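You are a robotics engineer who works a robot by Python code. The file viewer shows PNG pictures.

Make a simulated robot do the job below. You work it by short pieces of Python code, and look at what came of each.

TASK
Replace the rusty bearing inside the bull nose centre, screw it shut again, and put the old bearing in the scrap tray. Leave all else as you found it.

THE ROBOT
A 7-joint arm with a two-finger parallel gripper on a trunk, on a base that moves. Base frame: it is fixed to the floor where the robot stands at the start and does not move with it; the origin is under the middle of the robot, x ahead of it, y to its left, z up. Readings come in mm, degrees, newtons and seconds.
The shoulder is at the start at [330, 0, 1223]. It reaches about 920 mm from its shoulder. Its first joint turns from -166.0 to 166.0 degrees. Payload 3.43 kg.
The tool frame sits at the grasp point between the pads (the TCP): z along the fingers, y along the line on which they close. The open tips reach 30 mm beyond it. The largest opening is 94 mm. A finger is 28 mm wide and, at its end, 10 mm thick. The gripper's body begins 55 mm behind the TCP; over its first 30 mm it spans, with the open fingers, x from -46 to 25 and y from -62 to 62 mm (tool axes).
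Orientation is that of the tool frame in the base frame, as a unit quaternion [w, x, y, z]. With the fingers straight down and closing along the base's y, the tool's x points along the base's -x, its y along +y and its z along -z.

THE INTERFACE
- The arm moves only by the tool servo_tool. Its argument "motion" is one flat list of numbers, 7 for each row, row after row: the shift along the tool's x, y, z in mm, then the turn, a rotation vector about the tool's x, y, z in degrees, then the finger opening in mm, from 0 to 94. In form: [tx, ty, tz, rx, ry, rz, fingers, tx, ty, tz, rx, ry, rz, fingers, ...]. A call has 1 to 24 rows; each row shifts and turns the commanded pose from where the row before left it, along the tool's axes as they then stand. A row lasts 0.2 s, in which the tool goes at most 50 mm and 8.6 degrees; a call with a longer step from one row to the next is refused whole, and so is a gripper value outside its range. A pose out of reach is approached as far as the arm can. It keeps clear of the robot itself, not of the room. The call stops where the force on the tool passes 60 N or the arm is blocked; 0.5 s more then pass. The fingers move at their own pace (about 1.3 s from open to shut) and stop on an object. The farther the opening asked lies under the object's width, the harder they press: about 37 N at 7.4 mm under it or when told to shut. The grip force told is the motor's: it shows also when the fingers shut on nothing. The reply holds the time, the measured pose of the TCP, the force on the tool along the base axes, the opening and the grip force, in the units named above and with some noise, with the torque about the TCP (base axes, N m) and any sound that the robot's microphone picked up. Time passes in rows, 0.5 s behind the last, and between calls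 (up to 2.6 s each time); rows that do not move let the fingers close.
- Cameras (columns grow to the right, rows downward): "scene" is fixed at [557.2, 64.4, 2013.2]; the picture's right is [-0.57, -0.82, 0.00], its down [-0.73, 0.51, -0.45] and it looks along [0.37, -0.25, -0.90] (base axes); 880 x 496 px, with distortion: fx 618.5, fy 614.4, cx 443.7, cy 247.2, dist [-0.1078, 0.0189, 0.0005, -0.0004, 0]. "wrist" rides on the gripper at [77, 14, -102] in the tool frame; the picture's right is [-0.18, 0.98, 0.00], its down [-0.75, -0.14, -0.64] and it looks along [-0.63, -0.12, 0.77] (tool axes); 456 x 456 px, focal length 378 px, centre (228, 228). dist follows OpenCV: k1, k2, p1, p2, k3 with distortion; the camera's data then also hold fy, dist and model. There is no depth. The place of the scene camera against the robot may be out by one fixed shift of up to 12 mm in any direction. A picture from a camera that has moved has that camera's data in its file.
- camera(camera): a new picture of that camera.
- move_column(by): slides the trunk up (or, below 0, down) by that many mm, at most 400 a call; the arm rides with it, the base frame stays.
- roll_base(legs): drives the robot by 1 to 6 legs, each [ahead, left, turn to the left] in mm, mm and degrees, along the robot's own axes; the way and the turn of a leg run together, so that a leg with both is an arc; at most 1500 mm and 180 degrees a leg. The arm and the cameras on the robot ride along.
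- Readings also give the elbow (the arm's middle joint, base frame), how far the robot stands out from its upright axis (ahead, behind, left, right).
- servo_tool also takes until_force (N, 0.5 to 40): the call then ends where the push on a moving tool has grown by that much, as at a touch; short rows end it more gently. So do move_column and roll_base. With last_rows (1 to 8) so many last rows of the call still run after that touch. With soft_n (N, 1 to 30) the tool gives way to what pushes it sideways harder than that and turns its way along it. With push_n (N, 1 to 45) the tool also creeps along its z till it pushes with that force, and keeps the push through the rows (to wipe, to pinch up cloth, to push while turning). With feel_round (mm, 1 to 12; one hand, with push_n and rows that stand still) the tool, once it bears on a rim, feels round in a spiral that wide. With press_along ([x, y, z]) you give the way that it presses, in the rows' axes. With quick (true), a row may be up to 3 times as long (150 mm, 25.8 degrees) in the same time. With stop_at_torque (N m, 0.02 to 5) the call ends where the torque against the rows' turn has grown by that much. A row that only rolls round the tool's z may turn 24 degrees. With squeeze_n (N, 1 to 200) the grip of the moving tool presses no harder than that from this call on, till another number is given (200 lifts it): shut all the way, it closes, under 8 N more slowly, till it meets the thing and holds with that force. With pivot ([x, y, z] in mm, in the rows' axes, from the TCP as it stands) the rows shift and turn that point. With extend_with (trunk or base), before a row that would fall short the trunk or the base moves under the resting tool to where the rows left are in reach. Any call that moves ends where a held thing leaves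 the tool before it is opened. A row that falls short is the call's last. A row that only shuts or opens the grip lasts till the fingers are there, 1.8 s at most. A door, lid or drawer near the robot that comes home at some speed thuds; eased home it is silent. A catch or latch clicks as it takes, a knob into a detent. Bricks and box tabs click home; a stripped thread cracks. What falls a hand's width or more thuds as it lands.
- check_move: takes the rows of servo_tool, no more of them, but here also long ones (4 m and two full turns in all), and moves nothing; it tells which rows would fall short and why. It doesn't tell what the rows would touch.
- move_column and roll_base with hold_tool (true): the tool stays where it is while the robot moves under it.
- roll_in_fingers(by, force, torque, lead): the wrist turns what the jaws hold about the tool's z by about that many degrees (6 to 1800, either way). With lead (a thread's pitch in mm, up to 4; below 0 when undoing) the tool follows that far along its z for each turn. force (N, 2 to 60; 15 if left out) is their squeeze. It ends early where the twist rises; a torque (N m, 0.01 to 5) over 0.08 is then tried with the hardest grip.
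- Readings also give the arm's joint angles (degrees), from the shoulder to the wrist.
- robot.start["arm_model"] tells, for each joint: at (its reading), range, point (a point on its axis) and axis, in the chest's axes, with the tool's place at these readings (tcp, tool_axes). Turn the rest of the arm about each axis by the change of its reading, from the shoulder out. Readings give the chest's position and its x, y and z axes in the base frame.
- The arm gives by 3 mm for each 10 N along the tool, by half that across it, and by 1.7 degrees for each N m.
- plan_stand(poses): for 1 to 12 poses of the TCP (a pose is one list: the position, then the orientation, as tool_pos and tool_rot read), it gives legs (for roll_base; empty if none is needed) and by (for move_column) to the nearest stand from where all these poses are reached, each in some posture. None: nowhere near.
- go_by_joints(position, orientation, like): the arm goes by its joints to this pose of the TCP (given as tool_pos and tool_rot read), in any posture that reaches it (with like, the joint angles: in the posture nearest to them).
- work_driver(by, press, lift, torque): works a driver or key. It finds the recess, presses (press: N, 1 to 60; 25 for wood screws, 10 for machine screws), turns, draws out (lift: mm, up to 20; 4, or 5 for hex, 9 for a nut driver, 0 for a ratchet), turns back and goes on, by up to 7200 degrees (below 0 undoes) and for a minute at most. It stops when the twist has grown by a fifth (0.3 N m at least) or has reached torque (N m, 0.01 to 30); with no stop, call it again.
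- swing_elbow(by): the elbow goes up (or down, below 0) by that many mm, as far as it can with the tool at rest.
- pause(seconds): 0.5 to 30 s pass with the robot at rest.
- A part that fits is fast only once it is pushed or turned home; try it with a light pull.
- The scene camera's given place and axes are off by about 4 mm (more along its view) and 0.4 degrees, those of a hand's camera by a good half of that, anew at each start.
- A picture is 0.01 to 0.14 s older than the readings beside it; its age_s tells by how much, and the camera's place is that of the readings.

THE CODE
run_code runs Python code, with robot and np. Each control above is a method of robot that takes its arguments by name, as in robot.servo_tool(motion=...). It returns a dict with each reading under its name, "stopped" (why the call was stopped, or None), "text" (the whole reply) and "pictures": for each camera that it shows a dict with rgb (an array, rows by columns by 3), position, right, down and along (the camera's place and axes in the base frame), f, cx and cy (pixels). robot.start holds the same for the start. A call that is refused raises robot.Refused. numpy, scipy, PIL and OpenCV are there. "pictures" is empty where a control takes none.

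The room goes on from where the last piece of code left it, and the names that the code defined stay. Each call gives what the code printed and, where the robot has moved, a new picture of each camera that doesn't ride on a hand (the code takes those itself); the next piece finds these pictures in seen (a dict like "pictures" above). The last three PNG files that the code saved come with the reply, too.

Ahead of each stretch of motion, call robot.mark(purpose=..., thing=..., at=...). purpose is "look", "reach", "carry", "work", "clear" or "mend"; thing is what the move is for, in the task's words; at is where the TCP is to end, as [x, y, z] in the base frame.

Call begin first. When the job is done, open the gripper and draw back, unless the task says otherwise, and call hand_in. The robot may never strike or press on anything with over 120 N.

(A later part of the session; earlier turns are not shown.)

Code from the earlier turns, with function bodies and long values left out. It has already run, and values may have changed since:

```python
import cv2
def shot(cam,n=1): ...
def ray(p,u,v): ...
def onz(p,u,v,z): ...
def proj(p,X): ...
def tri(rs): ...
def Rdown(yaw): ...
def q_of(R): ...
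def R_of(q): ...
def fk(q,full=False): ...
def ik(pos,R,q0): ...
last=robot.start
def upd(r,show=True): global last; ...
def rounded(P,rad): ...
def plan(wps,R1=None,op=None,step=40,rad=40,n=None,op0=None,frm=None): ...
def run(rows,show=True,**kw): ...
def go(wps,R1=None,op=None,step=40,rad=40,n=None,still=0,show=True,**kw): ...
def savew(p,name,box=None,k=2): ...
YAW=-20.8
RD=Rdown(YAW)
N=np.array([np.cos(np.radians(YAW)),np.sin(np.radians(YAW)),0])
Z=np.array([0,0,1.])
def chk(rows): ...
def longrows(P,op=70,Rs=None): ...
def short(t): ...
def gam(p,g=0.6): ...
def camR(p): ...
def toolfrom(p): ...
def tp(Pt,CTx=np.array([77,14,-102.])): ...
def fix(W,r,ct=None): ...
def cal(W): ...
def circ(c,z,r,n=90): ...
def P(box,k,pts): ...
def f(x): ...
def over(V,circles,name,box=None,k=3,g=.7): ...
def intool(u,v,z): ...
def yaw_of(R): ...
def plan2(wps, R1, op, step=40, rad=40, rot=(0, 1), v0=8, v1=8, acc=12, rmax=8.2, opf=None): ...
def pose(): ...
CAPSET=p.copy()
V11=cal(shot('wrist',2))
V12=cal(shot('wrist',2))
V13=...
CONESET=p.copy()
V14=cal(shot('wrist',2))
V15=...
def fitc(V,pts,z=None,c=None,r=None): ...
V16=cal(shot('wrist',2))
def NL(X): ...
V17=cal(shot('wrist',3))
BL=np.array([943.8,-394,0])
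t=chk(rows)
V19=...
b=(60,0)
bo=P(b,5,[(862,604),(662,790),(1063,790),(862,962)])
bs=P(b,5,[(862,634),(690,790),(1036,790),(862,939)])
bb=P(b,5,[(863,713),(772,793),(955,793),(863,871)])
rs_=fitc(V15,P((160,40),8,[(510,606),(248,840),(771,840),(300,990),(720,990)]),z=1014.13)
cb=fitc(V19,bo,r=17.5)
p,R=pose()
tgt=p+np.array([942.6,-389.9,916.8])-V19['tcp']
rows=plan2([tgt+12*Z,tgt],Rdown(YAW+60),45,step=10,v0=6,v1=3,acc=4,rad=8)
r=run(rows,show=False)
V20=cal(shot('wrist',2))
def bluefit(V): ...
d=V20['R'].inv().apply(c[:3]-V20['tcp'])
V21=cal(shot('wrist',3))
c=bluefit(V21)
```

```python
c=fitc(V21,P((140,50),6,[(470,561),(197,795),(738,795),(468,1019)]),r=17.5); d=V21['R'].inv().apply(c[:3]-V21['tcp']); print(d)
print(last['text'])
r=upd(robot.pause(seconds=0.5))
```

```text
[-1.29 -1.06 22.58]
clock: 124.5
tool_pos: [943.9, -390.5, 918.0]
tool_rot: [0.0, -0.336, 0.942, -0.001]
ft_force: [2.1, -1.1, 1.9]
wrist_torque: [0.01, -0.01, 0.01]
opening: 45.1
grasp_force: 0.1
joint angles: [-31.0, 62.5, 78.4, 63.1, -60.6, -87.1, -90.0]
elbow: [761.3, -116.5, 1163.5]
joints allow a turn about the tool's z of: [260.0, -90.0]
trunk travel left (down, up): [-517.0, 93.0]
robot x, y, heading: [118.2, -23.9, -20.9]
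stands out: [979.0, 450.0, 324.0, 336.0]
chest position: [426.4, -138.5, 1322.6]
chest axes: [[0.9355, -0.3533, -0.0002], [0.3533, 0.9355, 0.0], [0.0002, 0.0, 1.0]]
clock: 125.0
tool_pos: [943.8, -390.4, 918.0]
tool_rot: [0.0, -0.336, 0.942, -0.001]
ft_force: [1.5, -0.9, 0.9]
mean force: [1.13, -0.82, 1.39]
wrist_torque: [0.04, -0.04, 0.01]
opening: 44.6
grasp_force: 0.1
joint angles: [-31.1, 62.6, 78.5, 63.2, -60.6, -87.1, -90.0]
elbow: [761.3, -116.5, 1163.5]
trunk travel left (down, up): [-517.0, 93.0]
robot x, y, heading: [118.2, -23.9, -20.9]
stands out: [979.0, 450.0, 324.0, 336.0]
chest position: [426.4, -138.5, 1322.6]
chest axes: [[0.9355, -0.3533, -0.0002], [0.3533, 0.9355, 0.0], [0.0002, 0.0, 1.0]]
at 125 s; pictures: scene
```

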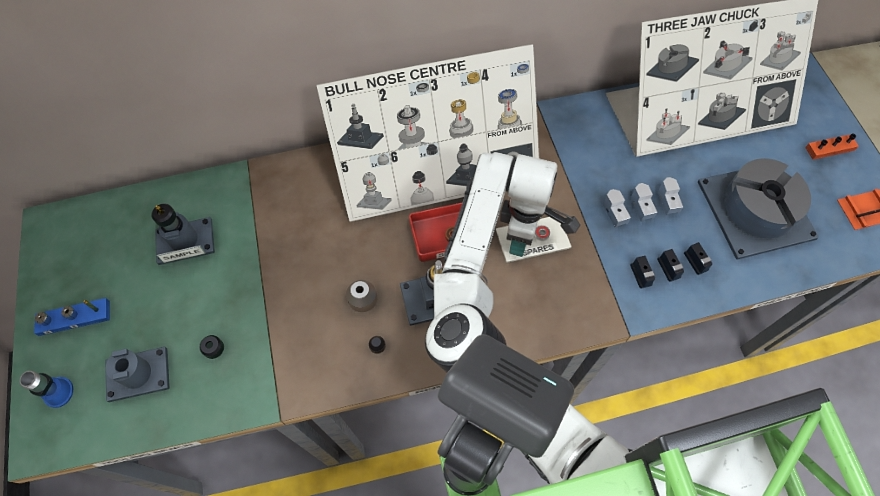

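```python
r=run([[-1.3,-1.0,1.6,0,0,0,42],[0,0,0,0,0,0,0]],squeeze_n=25)
V21=cal(shot('wrist',3)); c=bluefit(V21); print(c,V21['R'].inv().apply(c[:3]-V21['tcp']))
over(V21,[],'w.png',box=(140,50,300,240),k=6,g=1)
```

```text
clock: 126.2
tool_pos: [945.2, -389.7, 917.5]
tool_rot: [-0.001, -0.335, 0.942, 0.0]
ft_force: [-0.8, 1.6, 6.2]
wrist_torque: [0.01, 0.02, 0.0]
opening: 34.1
grasp_force: 21.7
joint angles: [-30.8, 62.6, 78.3, 62.6, -60.6, -87.0, -89.6]
elbow: [761.0, -114.5, 1159.5]
joints allow a turn about the tool's z of: [260.0, -90.0]
trunk travel left (down, up): [-517.0, 93.0]
robot x, y, heading: [118.2, -23.9, -20.9]
stands out: [980.0, 450.0, 323.0, 336.0]
chest position: [426.3, -138.4, 1322.7]
chest axes: [[0.9356, -0.3532, 0.0], [0.3532, 0.9356, -0.0001], [0.0001, 0.0, 1.0]] 

[ 945.89 -390.04  893.99   30.      0.18] [-1.6  -0.62 24.68]
at 126 s; pictures: scene, w.png
```

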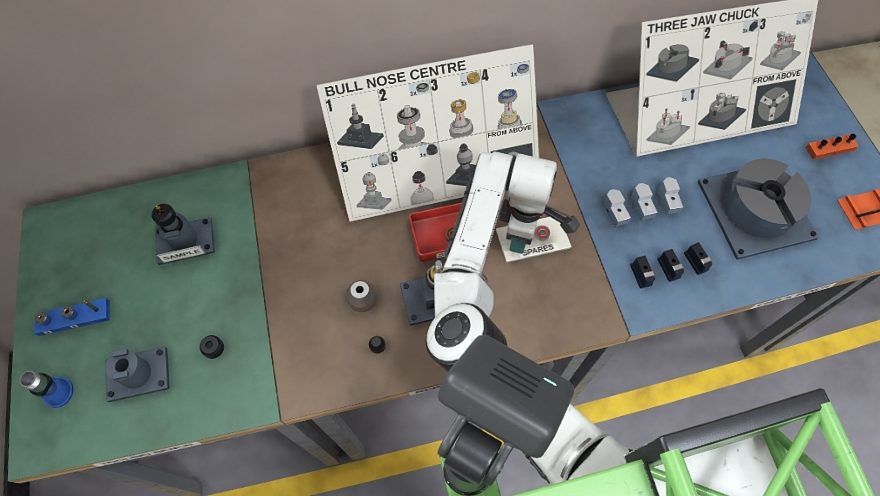

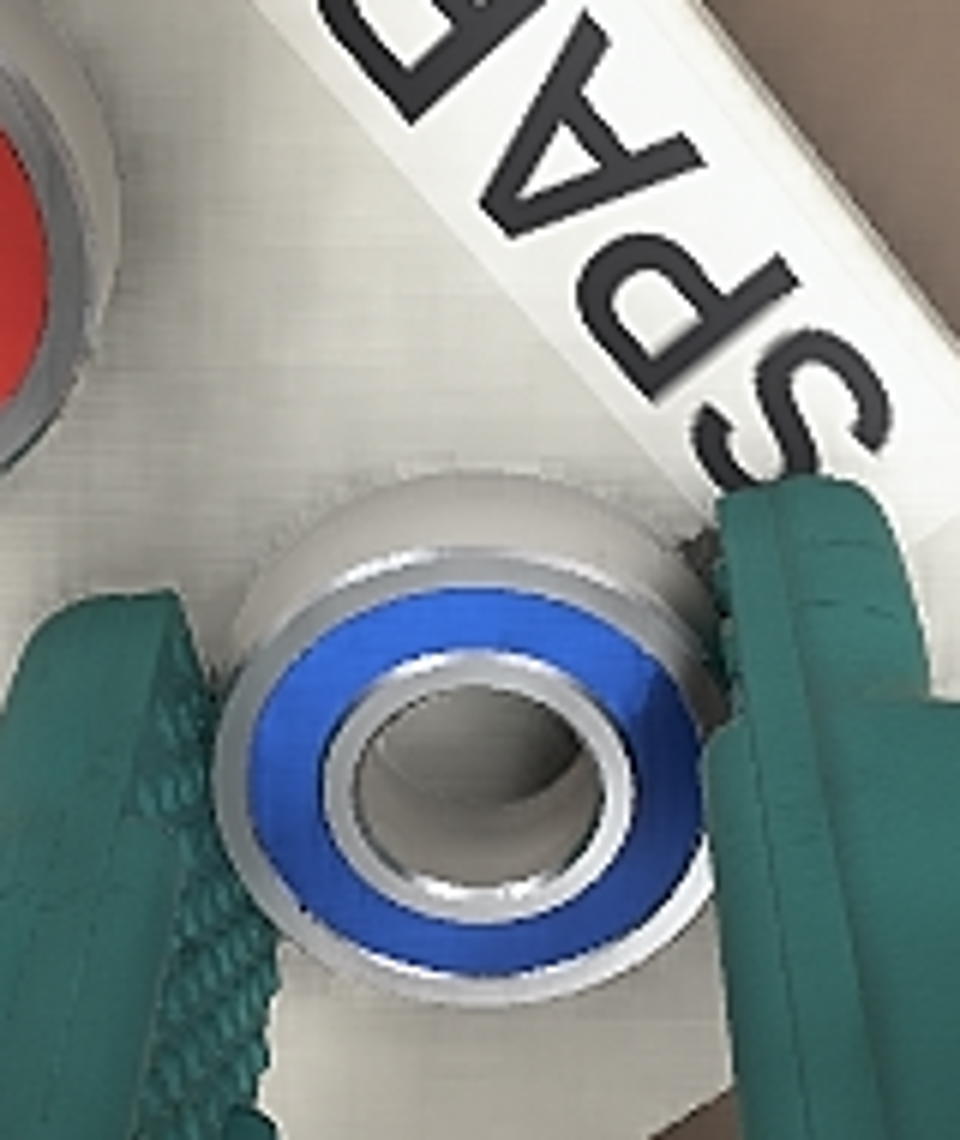

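```python
p,R=pose()
AXB=np.array([938.0,-186.2,0])
rows=plan2([p*[1,1,0]+1103*Z,AXB+1103*Z,AXB+1081*Z],RD,0,rad=60,rot=(0.1,0.85),v0=6,v1=4,acc=8)
t=chk(rows);print(len(rows),t)
if t.startswith('every'):
    robot.mark(purpose='carry',thing='new blue bearing',at=list(map(float,AXB+1035*Z)))
    r=run(rows)
    V22=cal(shot('wrist',3)); print(V22['tcp'])
    over(V22,[],'w.png',box=(140,50,300,240),k=6,g=.8)
```

```text
14 every row is in reach
clock: 129.4
tool_pos: [938.1, -182.7, 1077.2]
tool_rot: [-0.001, 0.18, 0.984, 0.0]
ft_force: [-0.5, -0.1, -0.4]
wrist_torque: [0.01, -0.03, 0.01]
opening: 34.1
grasp_force: 22.3
joint angles: [-60.6, 75.2, 78.6, 87.2, -74.5, -100.4, -23.7]
elbow: [729.4, 62.7, 1233.0]
joints allow a turn about the tool's z of: [170.0, -150.0]
trunk travel left (down, up): [-517.0, 93.0]
robot x, y, heading: [118.2, -23.9, -20.9]
stands out: [898.0, 450.0, 374.0, 336.0]
chest position: [428.0, -137.7, 1321.2]
chest axes: [[0.9355, -0.3532, -0.0002], [0.3532, 0.9355, -0.0001], [0.0003, 0.0, 1.0]] 

[ 939.45 -184.95 1078.23]
at 129 s; pictures: scene, w.png
```

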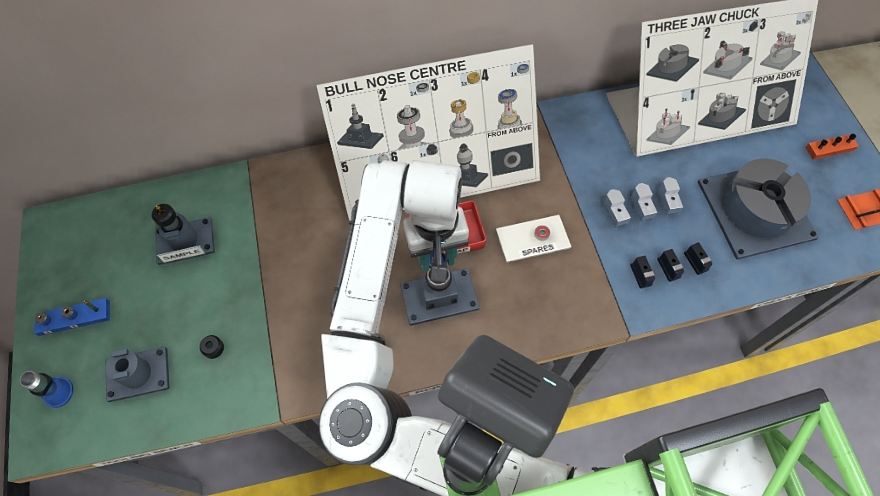

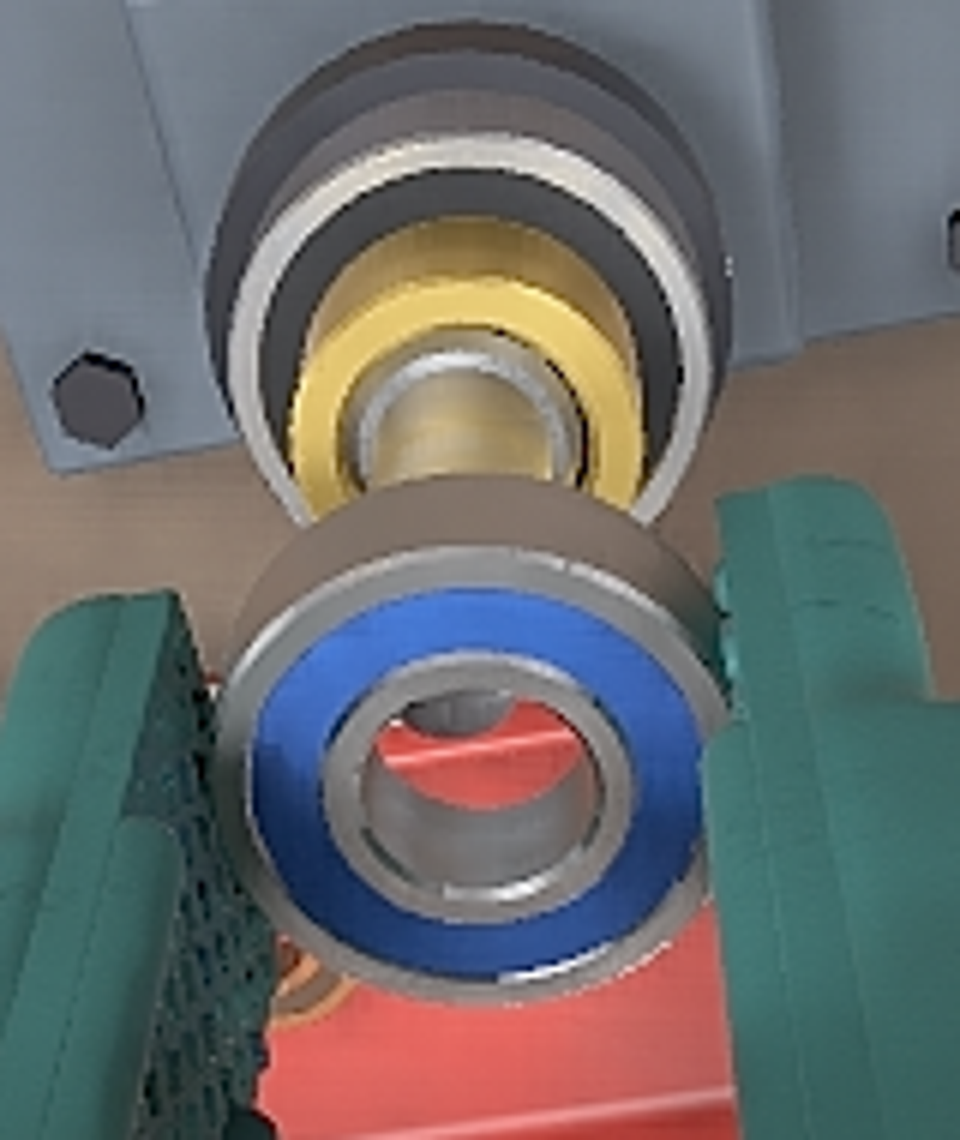

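```python
from scipy.ndimage import map_coordinates, gaussian_filter1d
def edgefit(V,c,z,r,a0=-100,a1=100,w=1.2,fixr=True,sign=0,it=3):
    # angles measured from the direction towards the camera
    im=V['rgb'].astype(float); c=np.array(c[:2],float)
    for _ in range(it):
        dc=V['position'][:2]-c; A=np.arctan2(dc[1],dc[0])+np.radians(np.linspace(a0,a1,60)); pts=[]
        rr=np.linspace(r-w,r+w,41)
        for a in A:
            uv=proj(V,np.stack([c[0]+rr*np.cos(a),c[1]+rr*np.sin(a),np.full(41,z)],1))
            pr=np.stack([map_coordinates(im[...,k],[uv[:,1]-.5,uv[:,0]-.5],order=1) for k in range(3)],1)
            g=gaussian_filter1d(pr,0.25/(rr[1]-rr[0]),axis=0,order=1,mode='nearest')
            g=np.linalg.norm(g,axis=1) if sign==0 else sign*g.sum(1)
            pts.append(uv[np.argmax(g)])
        pts=np.array(pts)
        for _2 in range(3):
            f_=fitc(V,pts,r=r) if fixr else fitc(V,pts,z=z)
            e=np.array([abs(np.linalg.norm(onz(V,u,v,f_[2])[:2]-f_[:2])-f_[3]/2) for u,v in pts]); pts=pts[e<max(0.1,2*f_[4])]
        c,z,r=f_[:2],f_[2],f_[3]/2
    return f_
g16=fitc(V16,P((140,80),6,[(483,193),(236,400),(660,265)]),z=989.7); print(g16)
g16=edgefit(V16,g16,989.7,g16[3]/2,-70,70,fixr=False,sign=1); print(g16); RS=g16[3]/2
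g15=edgefit(V15,[936.5,-187],989.7,RS,-95,95,sign=1);
g17=edgefit(V17,fitc(V17,P((140,50),6,[(487,156),(276,360),(697,360)]),z=989.7),989.7,RS,-115,115,sign=1)
g22=edgefit(V22,fitc(V22,P((140,50),6,[(470,167),(260,370),(683,370)]),z=989.7),989.7,RS,-115,115,sign=1)
for g,V in ((g15,V15),(g16,V16),(g17,V17),(g22,V22)): print(g,RD.inv().apply(g[:3]-V['tcp']))
o=fitc(V17,P((140,50),6,[(478,667),(317,805),(637,805),(478,941)]),z=V17['tcp'][2]-20); o17=edgefit(V17,o,o[2],o[3]/2,-180,180,fixr=False,w=.8); print(o17,RD.inv().apply(o17[:3]-V17['tcp']))
o=fitc(V22,P((140,50),6,[(480,649),(324,787),(637,787),(480,923)]),z=V22['tcp'][2]-20); o22=edgefit(V22,o,o[2],o[3]/2,-180,180,fixr=False,w=.8); print(o22,RD.inv().apply(o22[:3]-V22['tcp']))
for V,o in ((V17,o17),(V22,o22)):
    oo=edgefit(V,o,o[2],14.8,-180,180,fixr=False,w=.8); print(oo,RD.inv().apply(oo[:3]-V['tcp']))
```

```text
[ 936.49 -186.34  989.7    35.      0.  ]
[ 937.15 -186.43  989.7    36.13    0.07]
[ 935.98 -186.36  992.15   36.13    0.07] [-0.46  0.96 75.82]
[ 937.15 -186.43  989.7    36.13    0.07] [ 0.53 -0.   44.49]
[ 937.85 -186.42  991.78   36.13    0.06] [ 1.33 -0.57 85.67]
[ 937.88 -186.37  993.14   36.13    0.07] [ 0.96 -1.88 85.1 ]
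[ 939.13 -186.61 1057.45   20.22    0.19] [ 0.07 -0.3  20.  ]
[ 938.39 -184.43 1058.23   19.93    0.25] [ 1.17  0.11 20.  ]
[ 939.32 -186.77 1057.45   29.52    0.13] [-0.17 -0.38 20.  ]
[ 938.54 -184.46 1058.23   29.23    0.22] [ 1.02  0.14 20.  ]
at 129 s; pictures: none, as the robot has not moved
```

```python
r=run([[-0.8,-1.9,2.5,0,0,0,0]]+[[0,0,4.5,0,0,0,0]]*3,until_force=5)
V23=cal(shot('wrist',3)); print(V23['tcp'])
over(V23,[],'w.png',box=(140,60,300,240),k=6,g=.8)
```

```text
clock: 130.6
tool_pos: [939.8, -185.5, 1061.5]
tool_rot: [-0.002, 0.18, 0.984, -0.001]
ft_force: [0.5, 0.0, -0.2]
wrist_torque: [-0.02, 0.01, -0.01]
opening: 34.1
grasp_force: 22.2
joint angles: [-60.5, 74.6, 80.3, 86.7, -74.1, -98.6, -23.8]
elbow: [725.8, 65.7, 1229.0]
joints allow a turn about the tool's z of: [190.0, -150.0]
trunk travel left (down, up): [-517.0, 93.0]
robot x, y, heading: [118.2, -23.9, -20.9]
stands out: [898.0, 450.0, 372.0, 336.0]
chest position: [428.0, -137.7, 1321.0]
chest axes: [[0.9355, -0.3532, -0.0002], [0.3532, 0.9355, -0.0001], [0.0002, 0.0, 1.0]] 

[ 939.04 -186.89 1061.98]
at 131 s; pictures: scene, w.png
```

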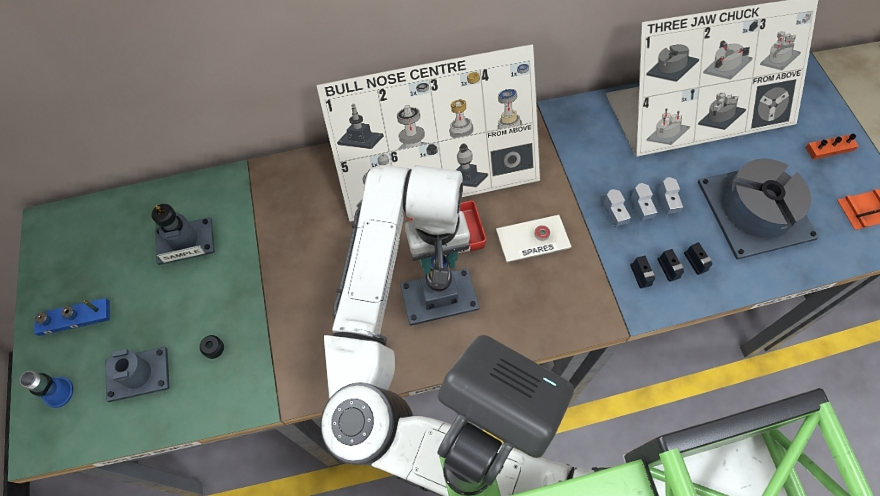

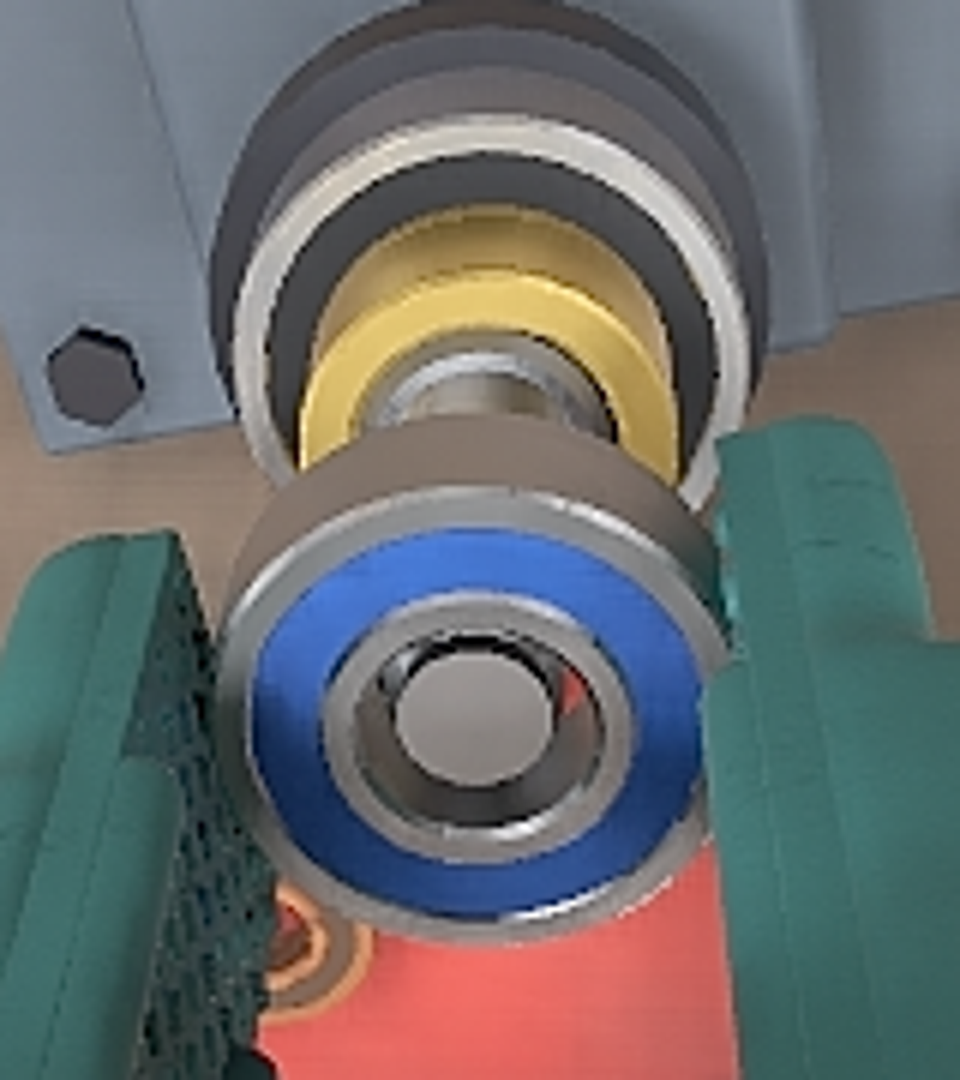

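```python
r=run([[0.3,-0.3,3,0,0,0,0]]+[[0,0,4,0,0,0,0]]*5+[[0,0,2,0,0,0,0]]*7,until_force=12)
V24=cal(shot('wrist',3)); print(V24['tcp'])
over(V24,[],'w.png',box=(140,80,300,290),k=6,g=.7)
```

```text
clock: 133.4
tool_pos: [938.0, -186.5, 1035.2]
tool_rot: [-0.001, 0.18, 0.984, 0.001]
ft_force: [-0.3, 3.2, 0.4]
wrist_torque: [0.06, 0.01, -0.01]
opening: 34.1
grasp_force: 21.3
joint angles: [-60.8, 72.2, 81.5, 86.4, -71.6, -97.0, -23.2]
elbow: [722.6, 63.5, 1212.4]
joints allow a turn about the tool's z of: [190.0, -150.0]
trunk travel left (down, up): [-517.0, 93.0]
robot x, y, heading: [118.2, -23.9, -20.9]
stands out: [896.0, 450.0, 370.0, 336.0]
chest position: [428.0, -137.7, 1320.9]
chest axes: [[0.9355, -0.3533, -0.0002], [0.3533, 0.9355, -0.0002], [0.0002, 0.0001, 1.0]]
stopped in row 12: the force on the tool changed by as much as was asked; the commanded pose now lies on the row's line, as far along as the tool got 

[ 938.39 -187.28 1035.83]
at 133 s; pictures: scene, w.png
```

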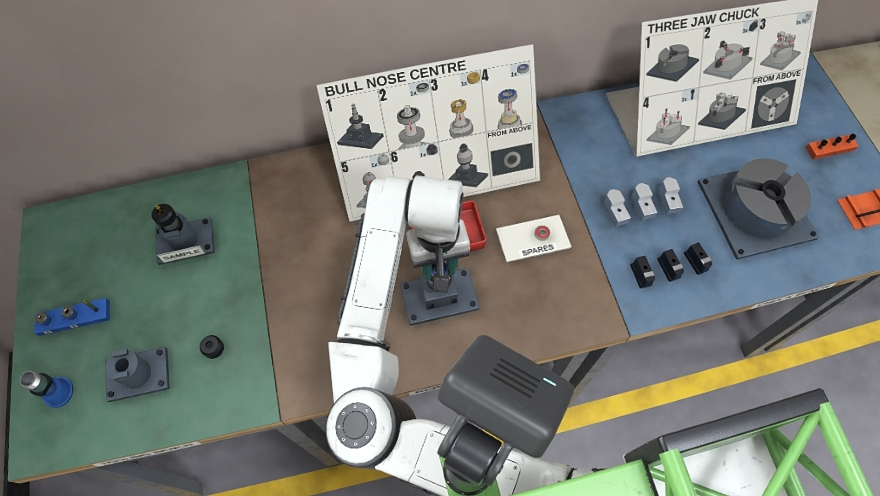

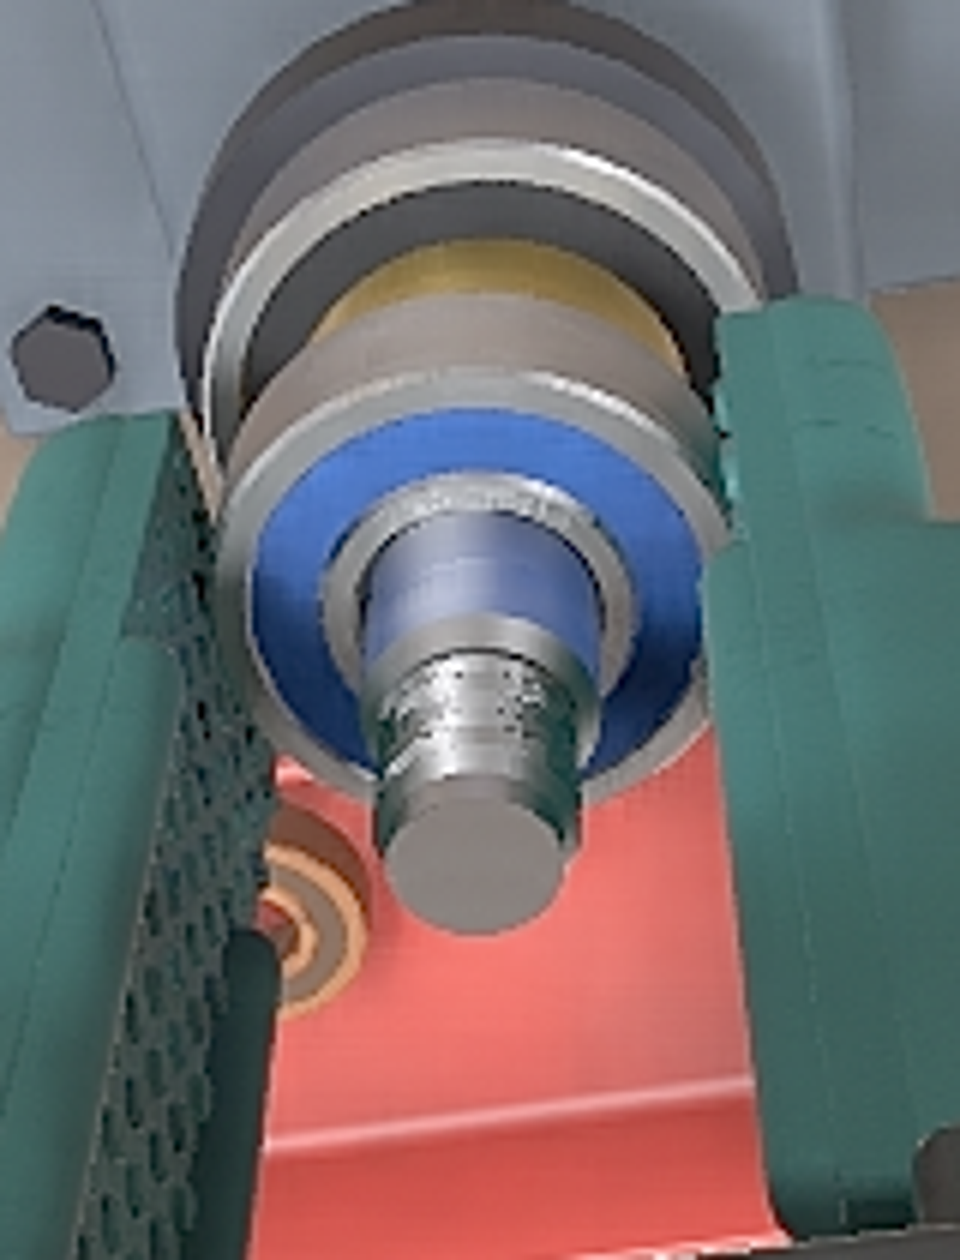

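```python
p,R=pose(); BSET=p.copy()
robot.mark(purpose='clear',thing='new blue bearing',at=list(map(float,p)))
run([[0,0,0,0,0,0,50]],show=False)
V25=cal(shot('wrist',2)); over(V25,[],'b.png',box=(140,80,300,290),k=4,g=.7)
p,R=pose(); CS=CONESET*[1,1,0]
rows=plan2([p*[1,1,0]+1098*Z,CS+1098*Z,CS+945*Z],RD,76,rad=28)
t=chk(rows);print(len(rows),t)
if t.startswith('every'):
    robot.mark(purpose='reach',thing='cone of the bull nose centre',at=list(map(float,CONESET)))
    r=run(rows)
    V26=cal(shot('wrist',3)); print(V26['tcp'])
    g=edgefit(V26,CS,927,17,-180,180,w=3); g=edgefit(V26,g,g[2],17,-180,180); print(g,RD.inv().apply(g[:3]-V26['tcp']))
    for V in (V11,V13,V14):
        h=edgefit(V,V['tcp'],V['tcp'][2]+13.5,17,-180,180,w=2.5); h=edgefit(V,h,h[2],17,-180,180); print(h,RD.inv().apply(h[:3]-V['tcp']))
    over(V26,[circ(g,g[2],17)],'w.png',box=(110,50,330,290),k=4,g=.8)
```

```text
11 every row is in reach
clock: 137.0
tool_pos: [1018.0, -57.3, 945.0]
tool_rot: [0.003, 0.179, 0.984, 0.0]
ft_force: [-0.6, 0.7, -0.2]
wrist_torque: [-0.02, 0.0, 0.0]
opening: 75.9
grasp_force: 0.1
joint angles: [-62.0, 68.1, 80.9, 58.3, -66.6, -85.6, 4.6]
elbow: [712.3, 61.3, 1187.2]
joints allow a turn about the tool's z of: [170.0, -180.0]
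trunk travel left (down, up): [-517.0, 93.0]
robot x, y, heading: [118.2, -23.9, -20.9]
stands out: [901.0, 450.0, 399.0, 336.0]
chest position: [426.2, -137.9, 1321.3]
chest axes: [[0.9355, -0.3532, -0.0002], [0.3532, 0.9355, -0.0001], [0.0003, 0.0001, 1.0]] 

[1018.29  -57.65  944.46]
[1020.07  -58.37  928.74   34.      0.04] [-1.92 -0.04 15.72]
[ 937.17 -185.22 1029.11   34.      0.19] [ -1.62   0.31 -14.27]
[1018.44  -58.46  928.17   34.      0.07] [ -1.93   0.2  -13.9 ]
[1019.91  -57.19  926.5    34.      0.06] [ -1.7    0.26 -14.24]
at 137 s; pictures: scene, b.png, w.png
```

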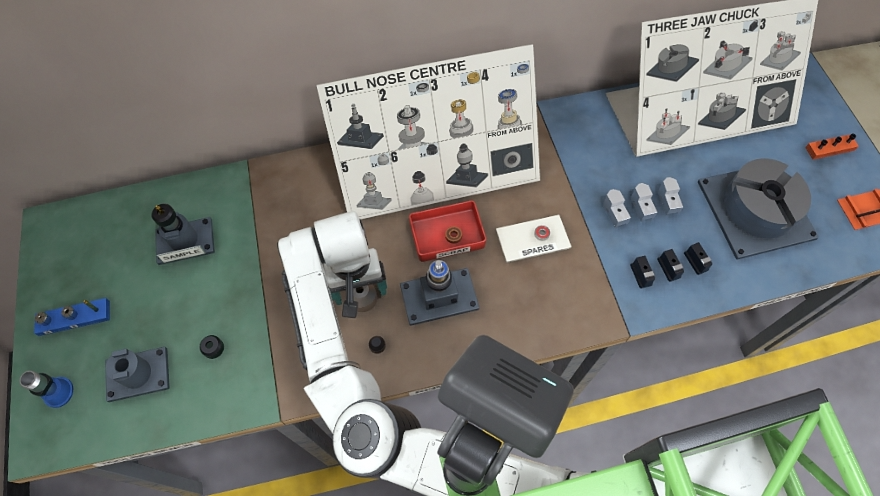

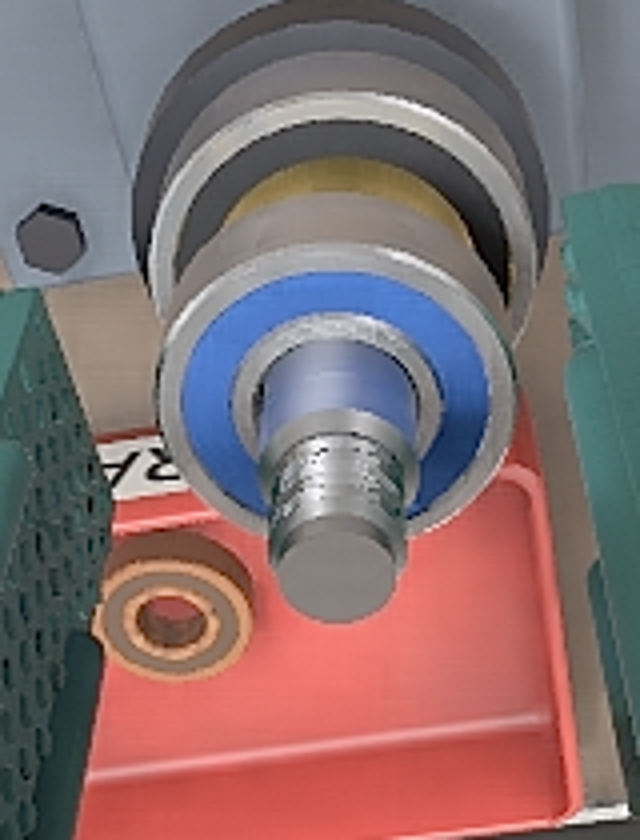

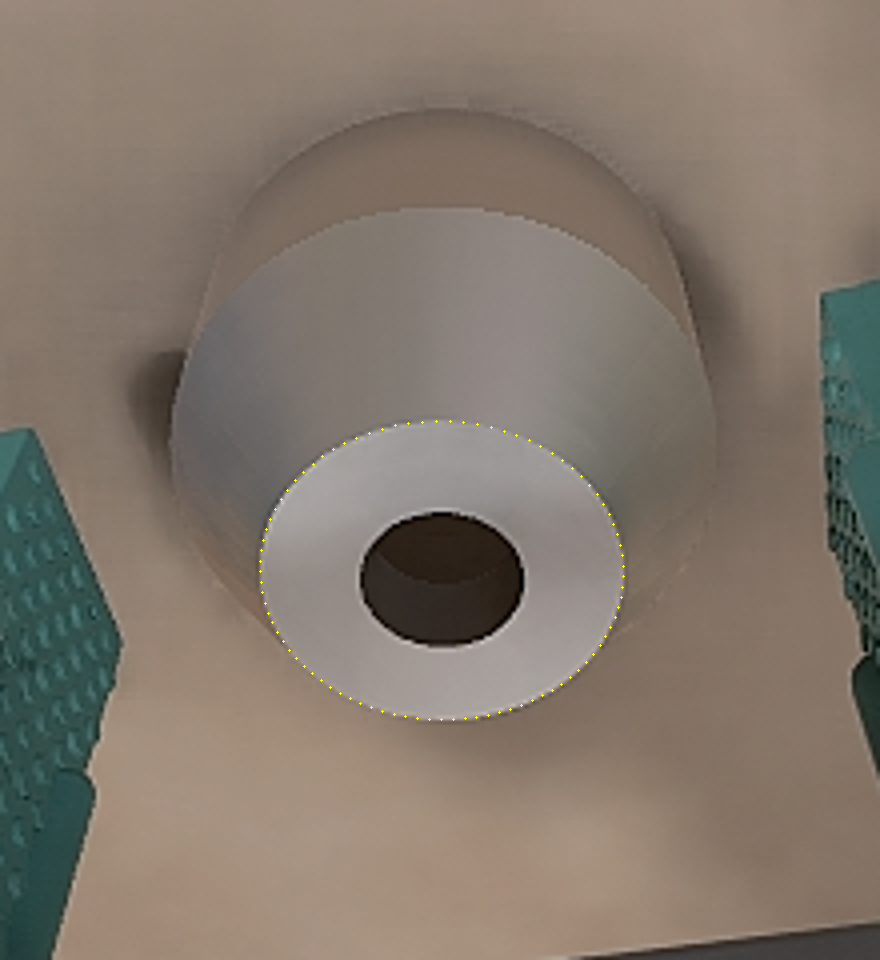

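```python
p,R=pose()
rows=plan2([p+RD.apply([-0.5,0,28.5])],RD,66,step=20,v0=8,v1=4,acc=6)
r=run(rows+[[0,0,0,0,0,0,0]],squeeze_n=200)
def conefit(V):
    h=edgefit(V,V['tcp']+1.5*N,V['tcp'][2]+13,17,-180,180,w=2.5); h=edgefit(V,h,h[2],17,-180,180); return h,RD.inv().apply(h[:3]-V['tcp'])
V27=cal(shot('wrist',2)); h,d=conefit(V27); print(h,d)
if 55<r['opening']<60:
    p,R=pose()
    AXC=np.array([937.4,-186.0,0])-RD.apply([d[0],d[1],0])
    rows=plan2([p*[1,1,0]+1108*Z,AXC+1108*Z,AXC+1086*Z],RD,0,rad=40,v0=6,v1=4,acc=8)
    t=chk(rows);print(len(rows),t)
    if t.startswith('every'):
        robot.mark(purpose='carry',thing='cone of the bull nose centre',at=list(map(float,AXC+1016*Z)))
        r=run(rows)
        V28=cal(shot('wrist',3)); print(V28['tcp'])
        for V in (V12,V28):
            g=edgefit(V,[937.5,-186],991,RS,-95,95,sign=1,w=2); g=edgefit(V,g,g[2],RS,-95,95,sign=1)
            print(conefit(V),g,RD.inv().apply(g[:3]-V['tcp']))
        over(V28,[circ(g,g[2],RS)],'w.png',box=(110,30,330,300),k=4,g=.8)
```

```text
clock: 139.2
tool_pos: [1021.2, -56.9, 916.2]
tool_rot: [0.002, 0.18, 0.984, 0.0]
ft_force: [-0.9, 1.2, 2.0]
wrist_torque: [-0.06, -0.09, 0.03]
opening: 57.9
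grasp_force: 36.8
joint angles: [-60.4, 66.8, 82.6, 54.1, -66.9, -82.1, 6.3]
elbow: [712.8, 52.6, 1178.0]
joints allow a turn about the tool's z of: [160.0, -180.0]
trunk travel left (down, up): [-517.0, 93.0]
robot x, y, heading: [118.2, -23.9, -20.9]
stands out: [903.0, 450.0, 393.0, 336.0]
chest position: [427.1, -138.0, 1321.6]
chest axes: [[0.9355, -0.3532, -0.0002], [0.3532, 0.9355, -0.0001], [0.0002, 0.0, 1.0]] 

[1020.74  -57.56  928.48   34.      0.05] [  0.19   0.35 -12.28]
13 every row is in reach
clock: 142.3
tool_pos: [936.9, -185.9, 1084.6]
tool_rot: [0.002, 0.18, 0.984, -0.001]
ft_force: [-0.1, 0.4, -5.6]
wrist_torque: [0.02, -0.01, 0.01]
opening: 57.9
grasp_force: 37.6
joint angles: [-60.9, 78.4, 81.4, 87.9, -77.9, -97.9, -25.2]
elbow: [728.2, 67.3, 1251.8]
joints allow a turn about the tool's z of: [120.0, -150.0]
trunk travel left (down, up): [-517.0, 93.0]
robot x, y, heading: [118.2, -23.9, -20.9]
stands out: [897.0, 450.0, 377.0, 336.0]
chest position: [427.3, -138.0, 1321.5]
chest axes: [[0.9355, -0.3533, -0.0003], [0.3533, 0.9355, -0.0001], [0.0003, 0.0, 1.0]] 

[ 937.29 -187.39 1083.85]
(array([ 937.48, -183.39, 1099.19,   34.  ,    0.08]), array([ -1.68,   0.19, -14.05])) [ 936.88 -184.83  992.95   36.13    0.09] [-1.63 -1.37 92.19]
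(array([ 937.21, -187.02, 1096.14,   34.  ,    0.06]), array([  0.2 ,   0.32, -12.3 ])) [ 938.16 -186.29  991.17   36.13    0.08] [-0.43  1.33 92.68]
at 142 s; pictures: scene, w.png
```

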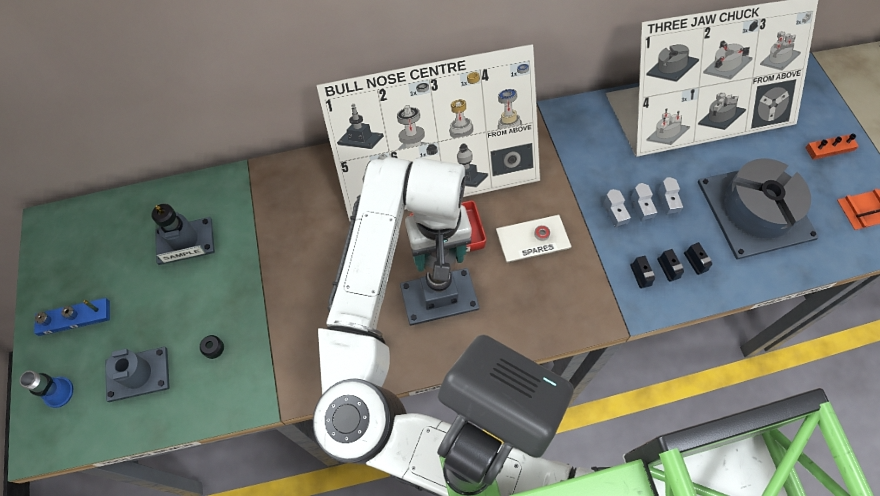

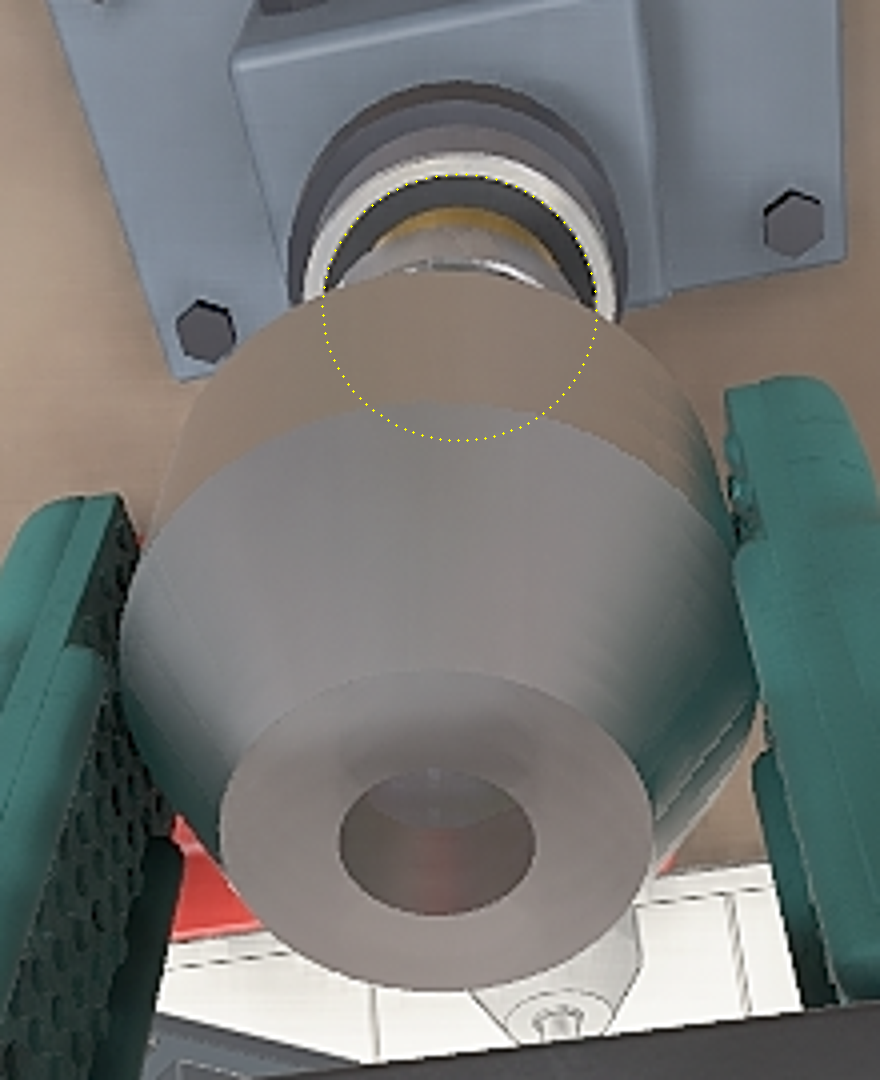

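```python
p,R=pose()
r=run(plan2([p+RD.apply([-0.8,0.9,8]),p+RD.apply([-0.8,0.9,34])],RD,0,step=14,v0=6,v1=5,acc=5,rad=4),show=False); print(r['tool_pos'],r['ft_force'])
V29=cal(shot('wrist',3)); print(V29['tcp'])
# flange's lower edge as the reference
for V in (V15,V16,V17,V24,V28,V29):
    g=edgefit(V,[937.3,-186.3],971.5,23.9,-60,60,sign=1,w=2.2,it=1); g=edgefit(V,g,g[2],23.9,-65,65,sign=1,w=.8); print(g,RD.inv().apply(g[:3]-V['tcp']))
over(V29,[circ(g,g[2],23.9)],'w.png',box=(110,30,330,300),k=4,g=.8)
```

```text
[937.7, -184.7, 1052.2] [-0.4, 0.6, -4.8]
[ 937.76 -184.1  1052.52]
[ 936.85 -187.37  968.43   47.8     0.06] [-1.63  0.32 99.54]
[ 937.36 -186.87  968.7    47.8     0.05] [ 0.17 -0.34 65.5 ]
[ 938.64 -187.41  968.25   47.8     0.07] [  0.24  -1.22 109.2 ]
[ 938.29 -187.09  968.04   47.8     0.05] [ 0.17  0.14 67.79]
[ 939.22 -187.45  966.25   47.8     0.06] [ -1.83   0.63 117.59]
[ 937.51 -185.38  968.03   47.8     0.06] [-0.22 -1.29 84.48]
at 143 s; pictures: scene, w.png
```

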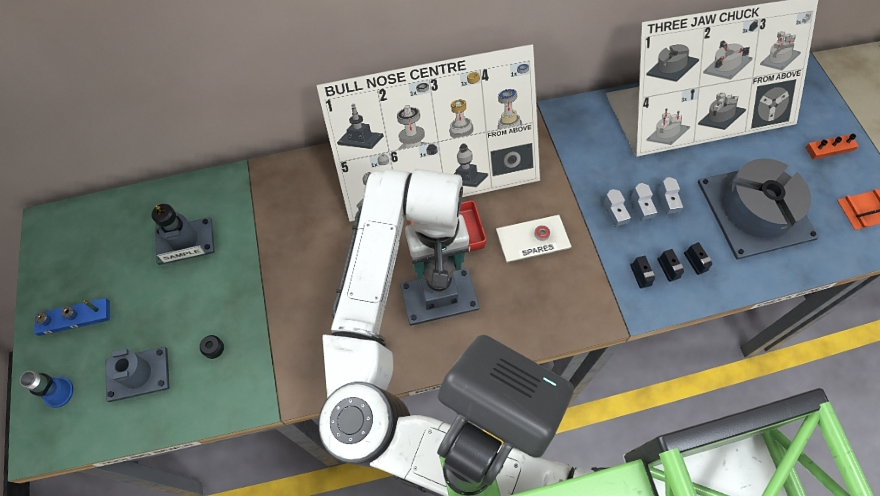

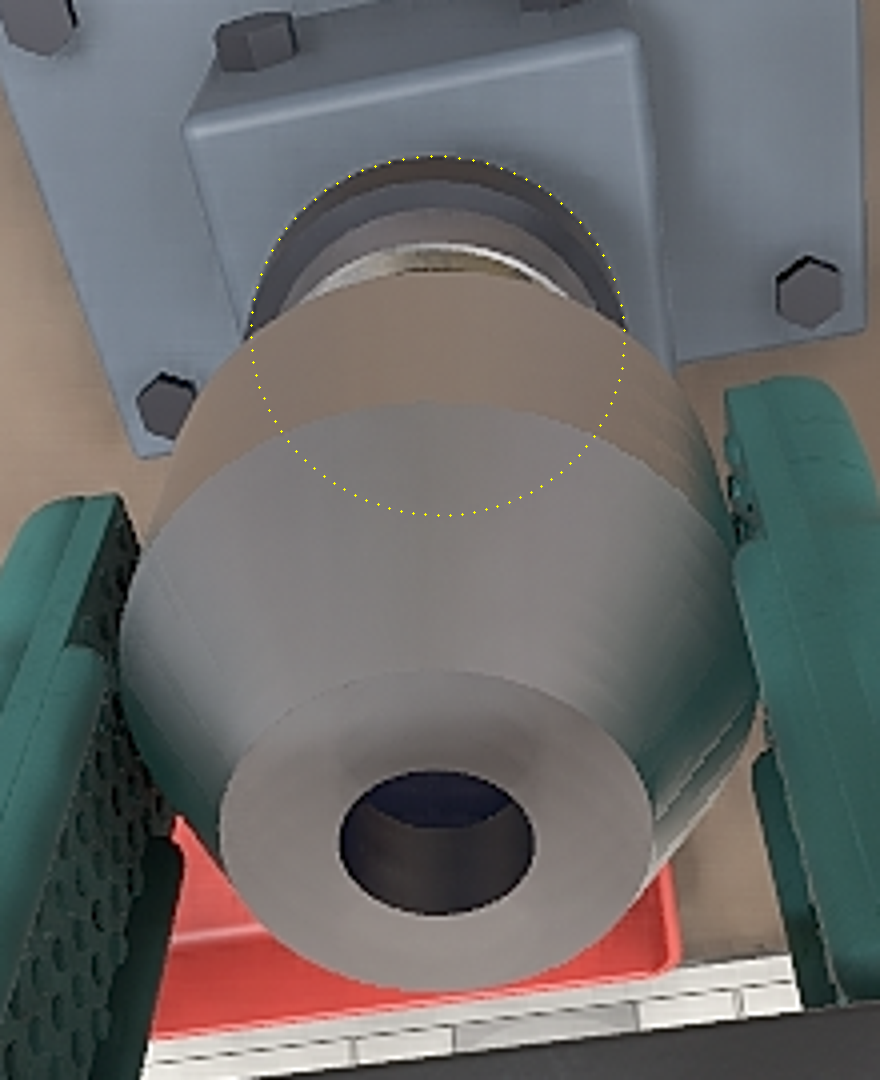

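```python
r=run([[-0.4,-1.0,4,0,0,0,0]]+[[0,0,4.5,0,0,0,0]]*6+[[0,0,2.5,0,0,0,0]]*6,until_force=12)
V30=cal(shot('wrist',3)); print(V30['tcp'],conefit(V30))
over(V30,[],'w.png',box=(110,80,330,320),k=5)
```

```text
clock: 146.4
tool_pos: [936.8, -183.7, 1017.0]
tool_rot: [-0.003, 0.181, 0.983, 0.002]
ft_force: [-0.6, 1.4, -4.4]
wrist_torque: [0.01, -0.01, -0.04]
opening: 57.9
grasp_force: 36.3
joint angles: [-61.0, 73.2, 85.8, 85.5, -73.0, -93.1, -23.3]
elbow: [722.6, 63.6, 1216.1]
joints allow a turn about the tool's z of: [190.0, -160.0]
trunk travel left (down, up): [-517.0, 93.0]
robot x, y, heading: [118.2, -23.9, -20.9]
stands out: [894.0, 450.0, 370.0, 336.0]
chest position: [427.2, -138.1, 1321.5]
chest axes: [[0.9355, -0.3533, -0.0003], [0.3533, 0.9355, -0.0001], [0.0003, 0.0, 1.0]]
stopped in row 13: the force on the tool changed by as much as was asked; the commanded pose now lies on the row's line, as far along as the tool got 

[ 937.57 -186.39 1016.12] (array([ 937.49, -185.96, 1028.49,   34.  ,    0.22]), array([  0.22,   0.37, -12.37]))
at 146 s; pictures: scene, w.png
```

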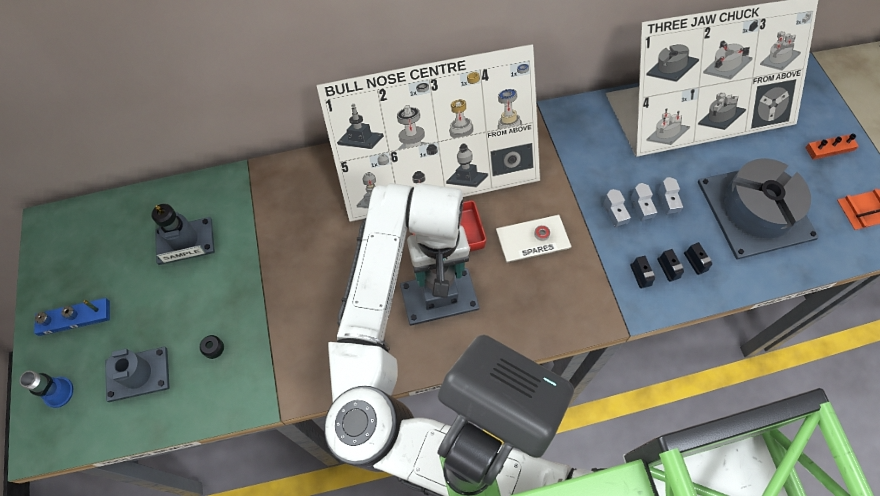

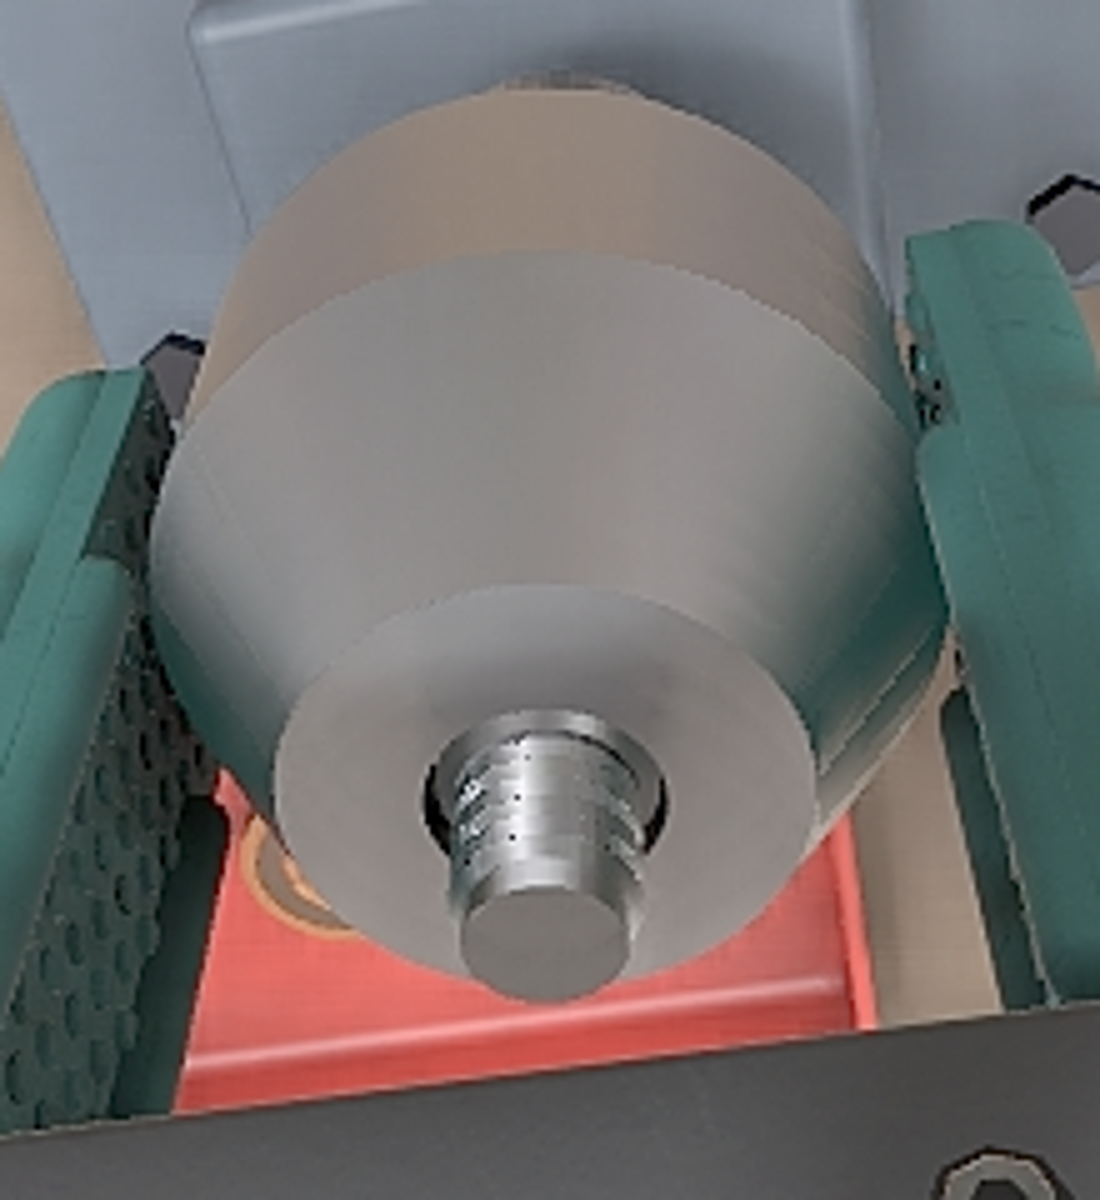

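```python
p,R=pose()
robot.mark(purpose='clear',thing='cone of the bull nose centre',at=list(map(float,p)))
run([[0,0,1.2,0,0,0,0],[0,0,0,0,0,0,72]],show=False)
V31=cal(shot('wrist',2)); over(V31,[],'b.png',box=(110,80,330,320),k=4)
def capfit(V,c,z,w=2.5):
    h=edgefit(V,c,z,8.85,-180,180,w=w,it=1,fixr=False) if False else np.array([c[0],c[1],z])
    return h
p,R=pose(); CS=CAPSET*[1,1,0]
rows=plan2([p*[1,1,0]+1098*Z,CS+1098*Z,CS+942*Z],Rdown(20),72,rad=28,rot=(0.25,0.85),opf=lambda d,S: 72 if d<90 else 48)
t=chk(rows);print(len(rows),t)
if t.startswith('every'):
    robot.mark(purpose='reach',thing='cap nut of the bull nose centre',at=list(map(float,CAPSET)))
    r=run(rows)
    V32=cal(shot('wrist',3)); print(V32['tcp'])
    over(V32,[circ(CS,905.3,8.85),circ(CS,895,15.3)],'w.png',box=(160,60,290,210),k=7,g=.6)
```

```text
12 every row is in reach
clock: 150.1
tool_pos: [924.6, -33.6, 939.8]
tool_rot: [-0.001, -0.172, 0.985, -0.002]
ft_force: [-0.4, 0.3, 0.5]
wrist_torque: [-0.03, 0.0, -0.02]
opening: 48.1
grasp_force: 0.0
joint angles: [-78.8, 65.2, 87.5, 82.2, -65.4, -89.0, -43.6]
elbow: [634.5, 129.8, 1165.5]
joints allow a turn about the tool's z of: [220.0, -150.0]
trunk travel left (down, up): [-517.0, 93.0]
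robot x, y, heading: [118.2, -23.9, -20.9]
stands out: [809.0, 450.0, 417.0, 336.0]
chest position: [427.1, -138.0, 1321.6]
chest axes: [[0.9355, -0.3532, -0.0002], [0.3532, 0.9355, -0.0001], [0.0002, 0.0001, 1.0]] 

[924.34 -33.39 941.39]
at 150 s; pictures: scene, b.png, w.png
```

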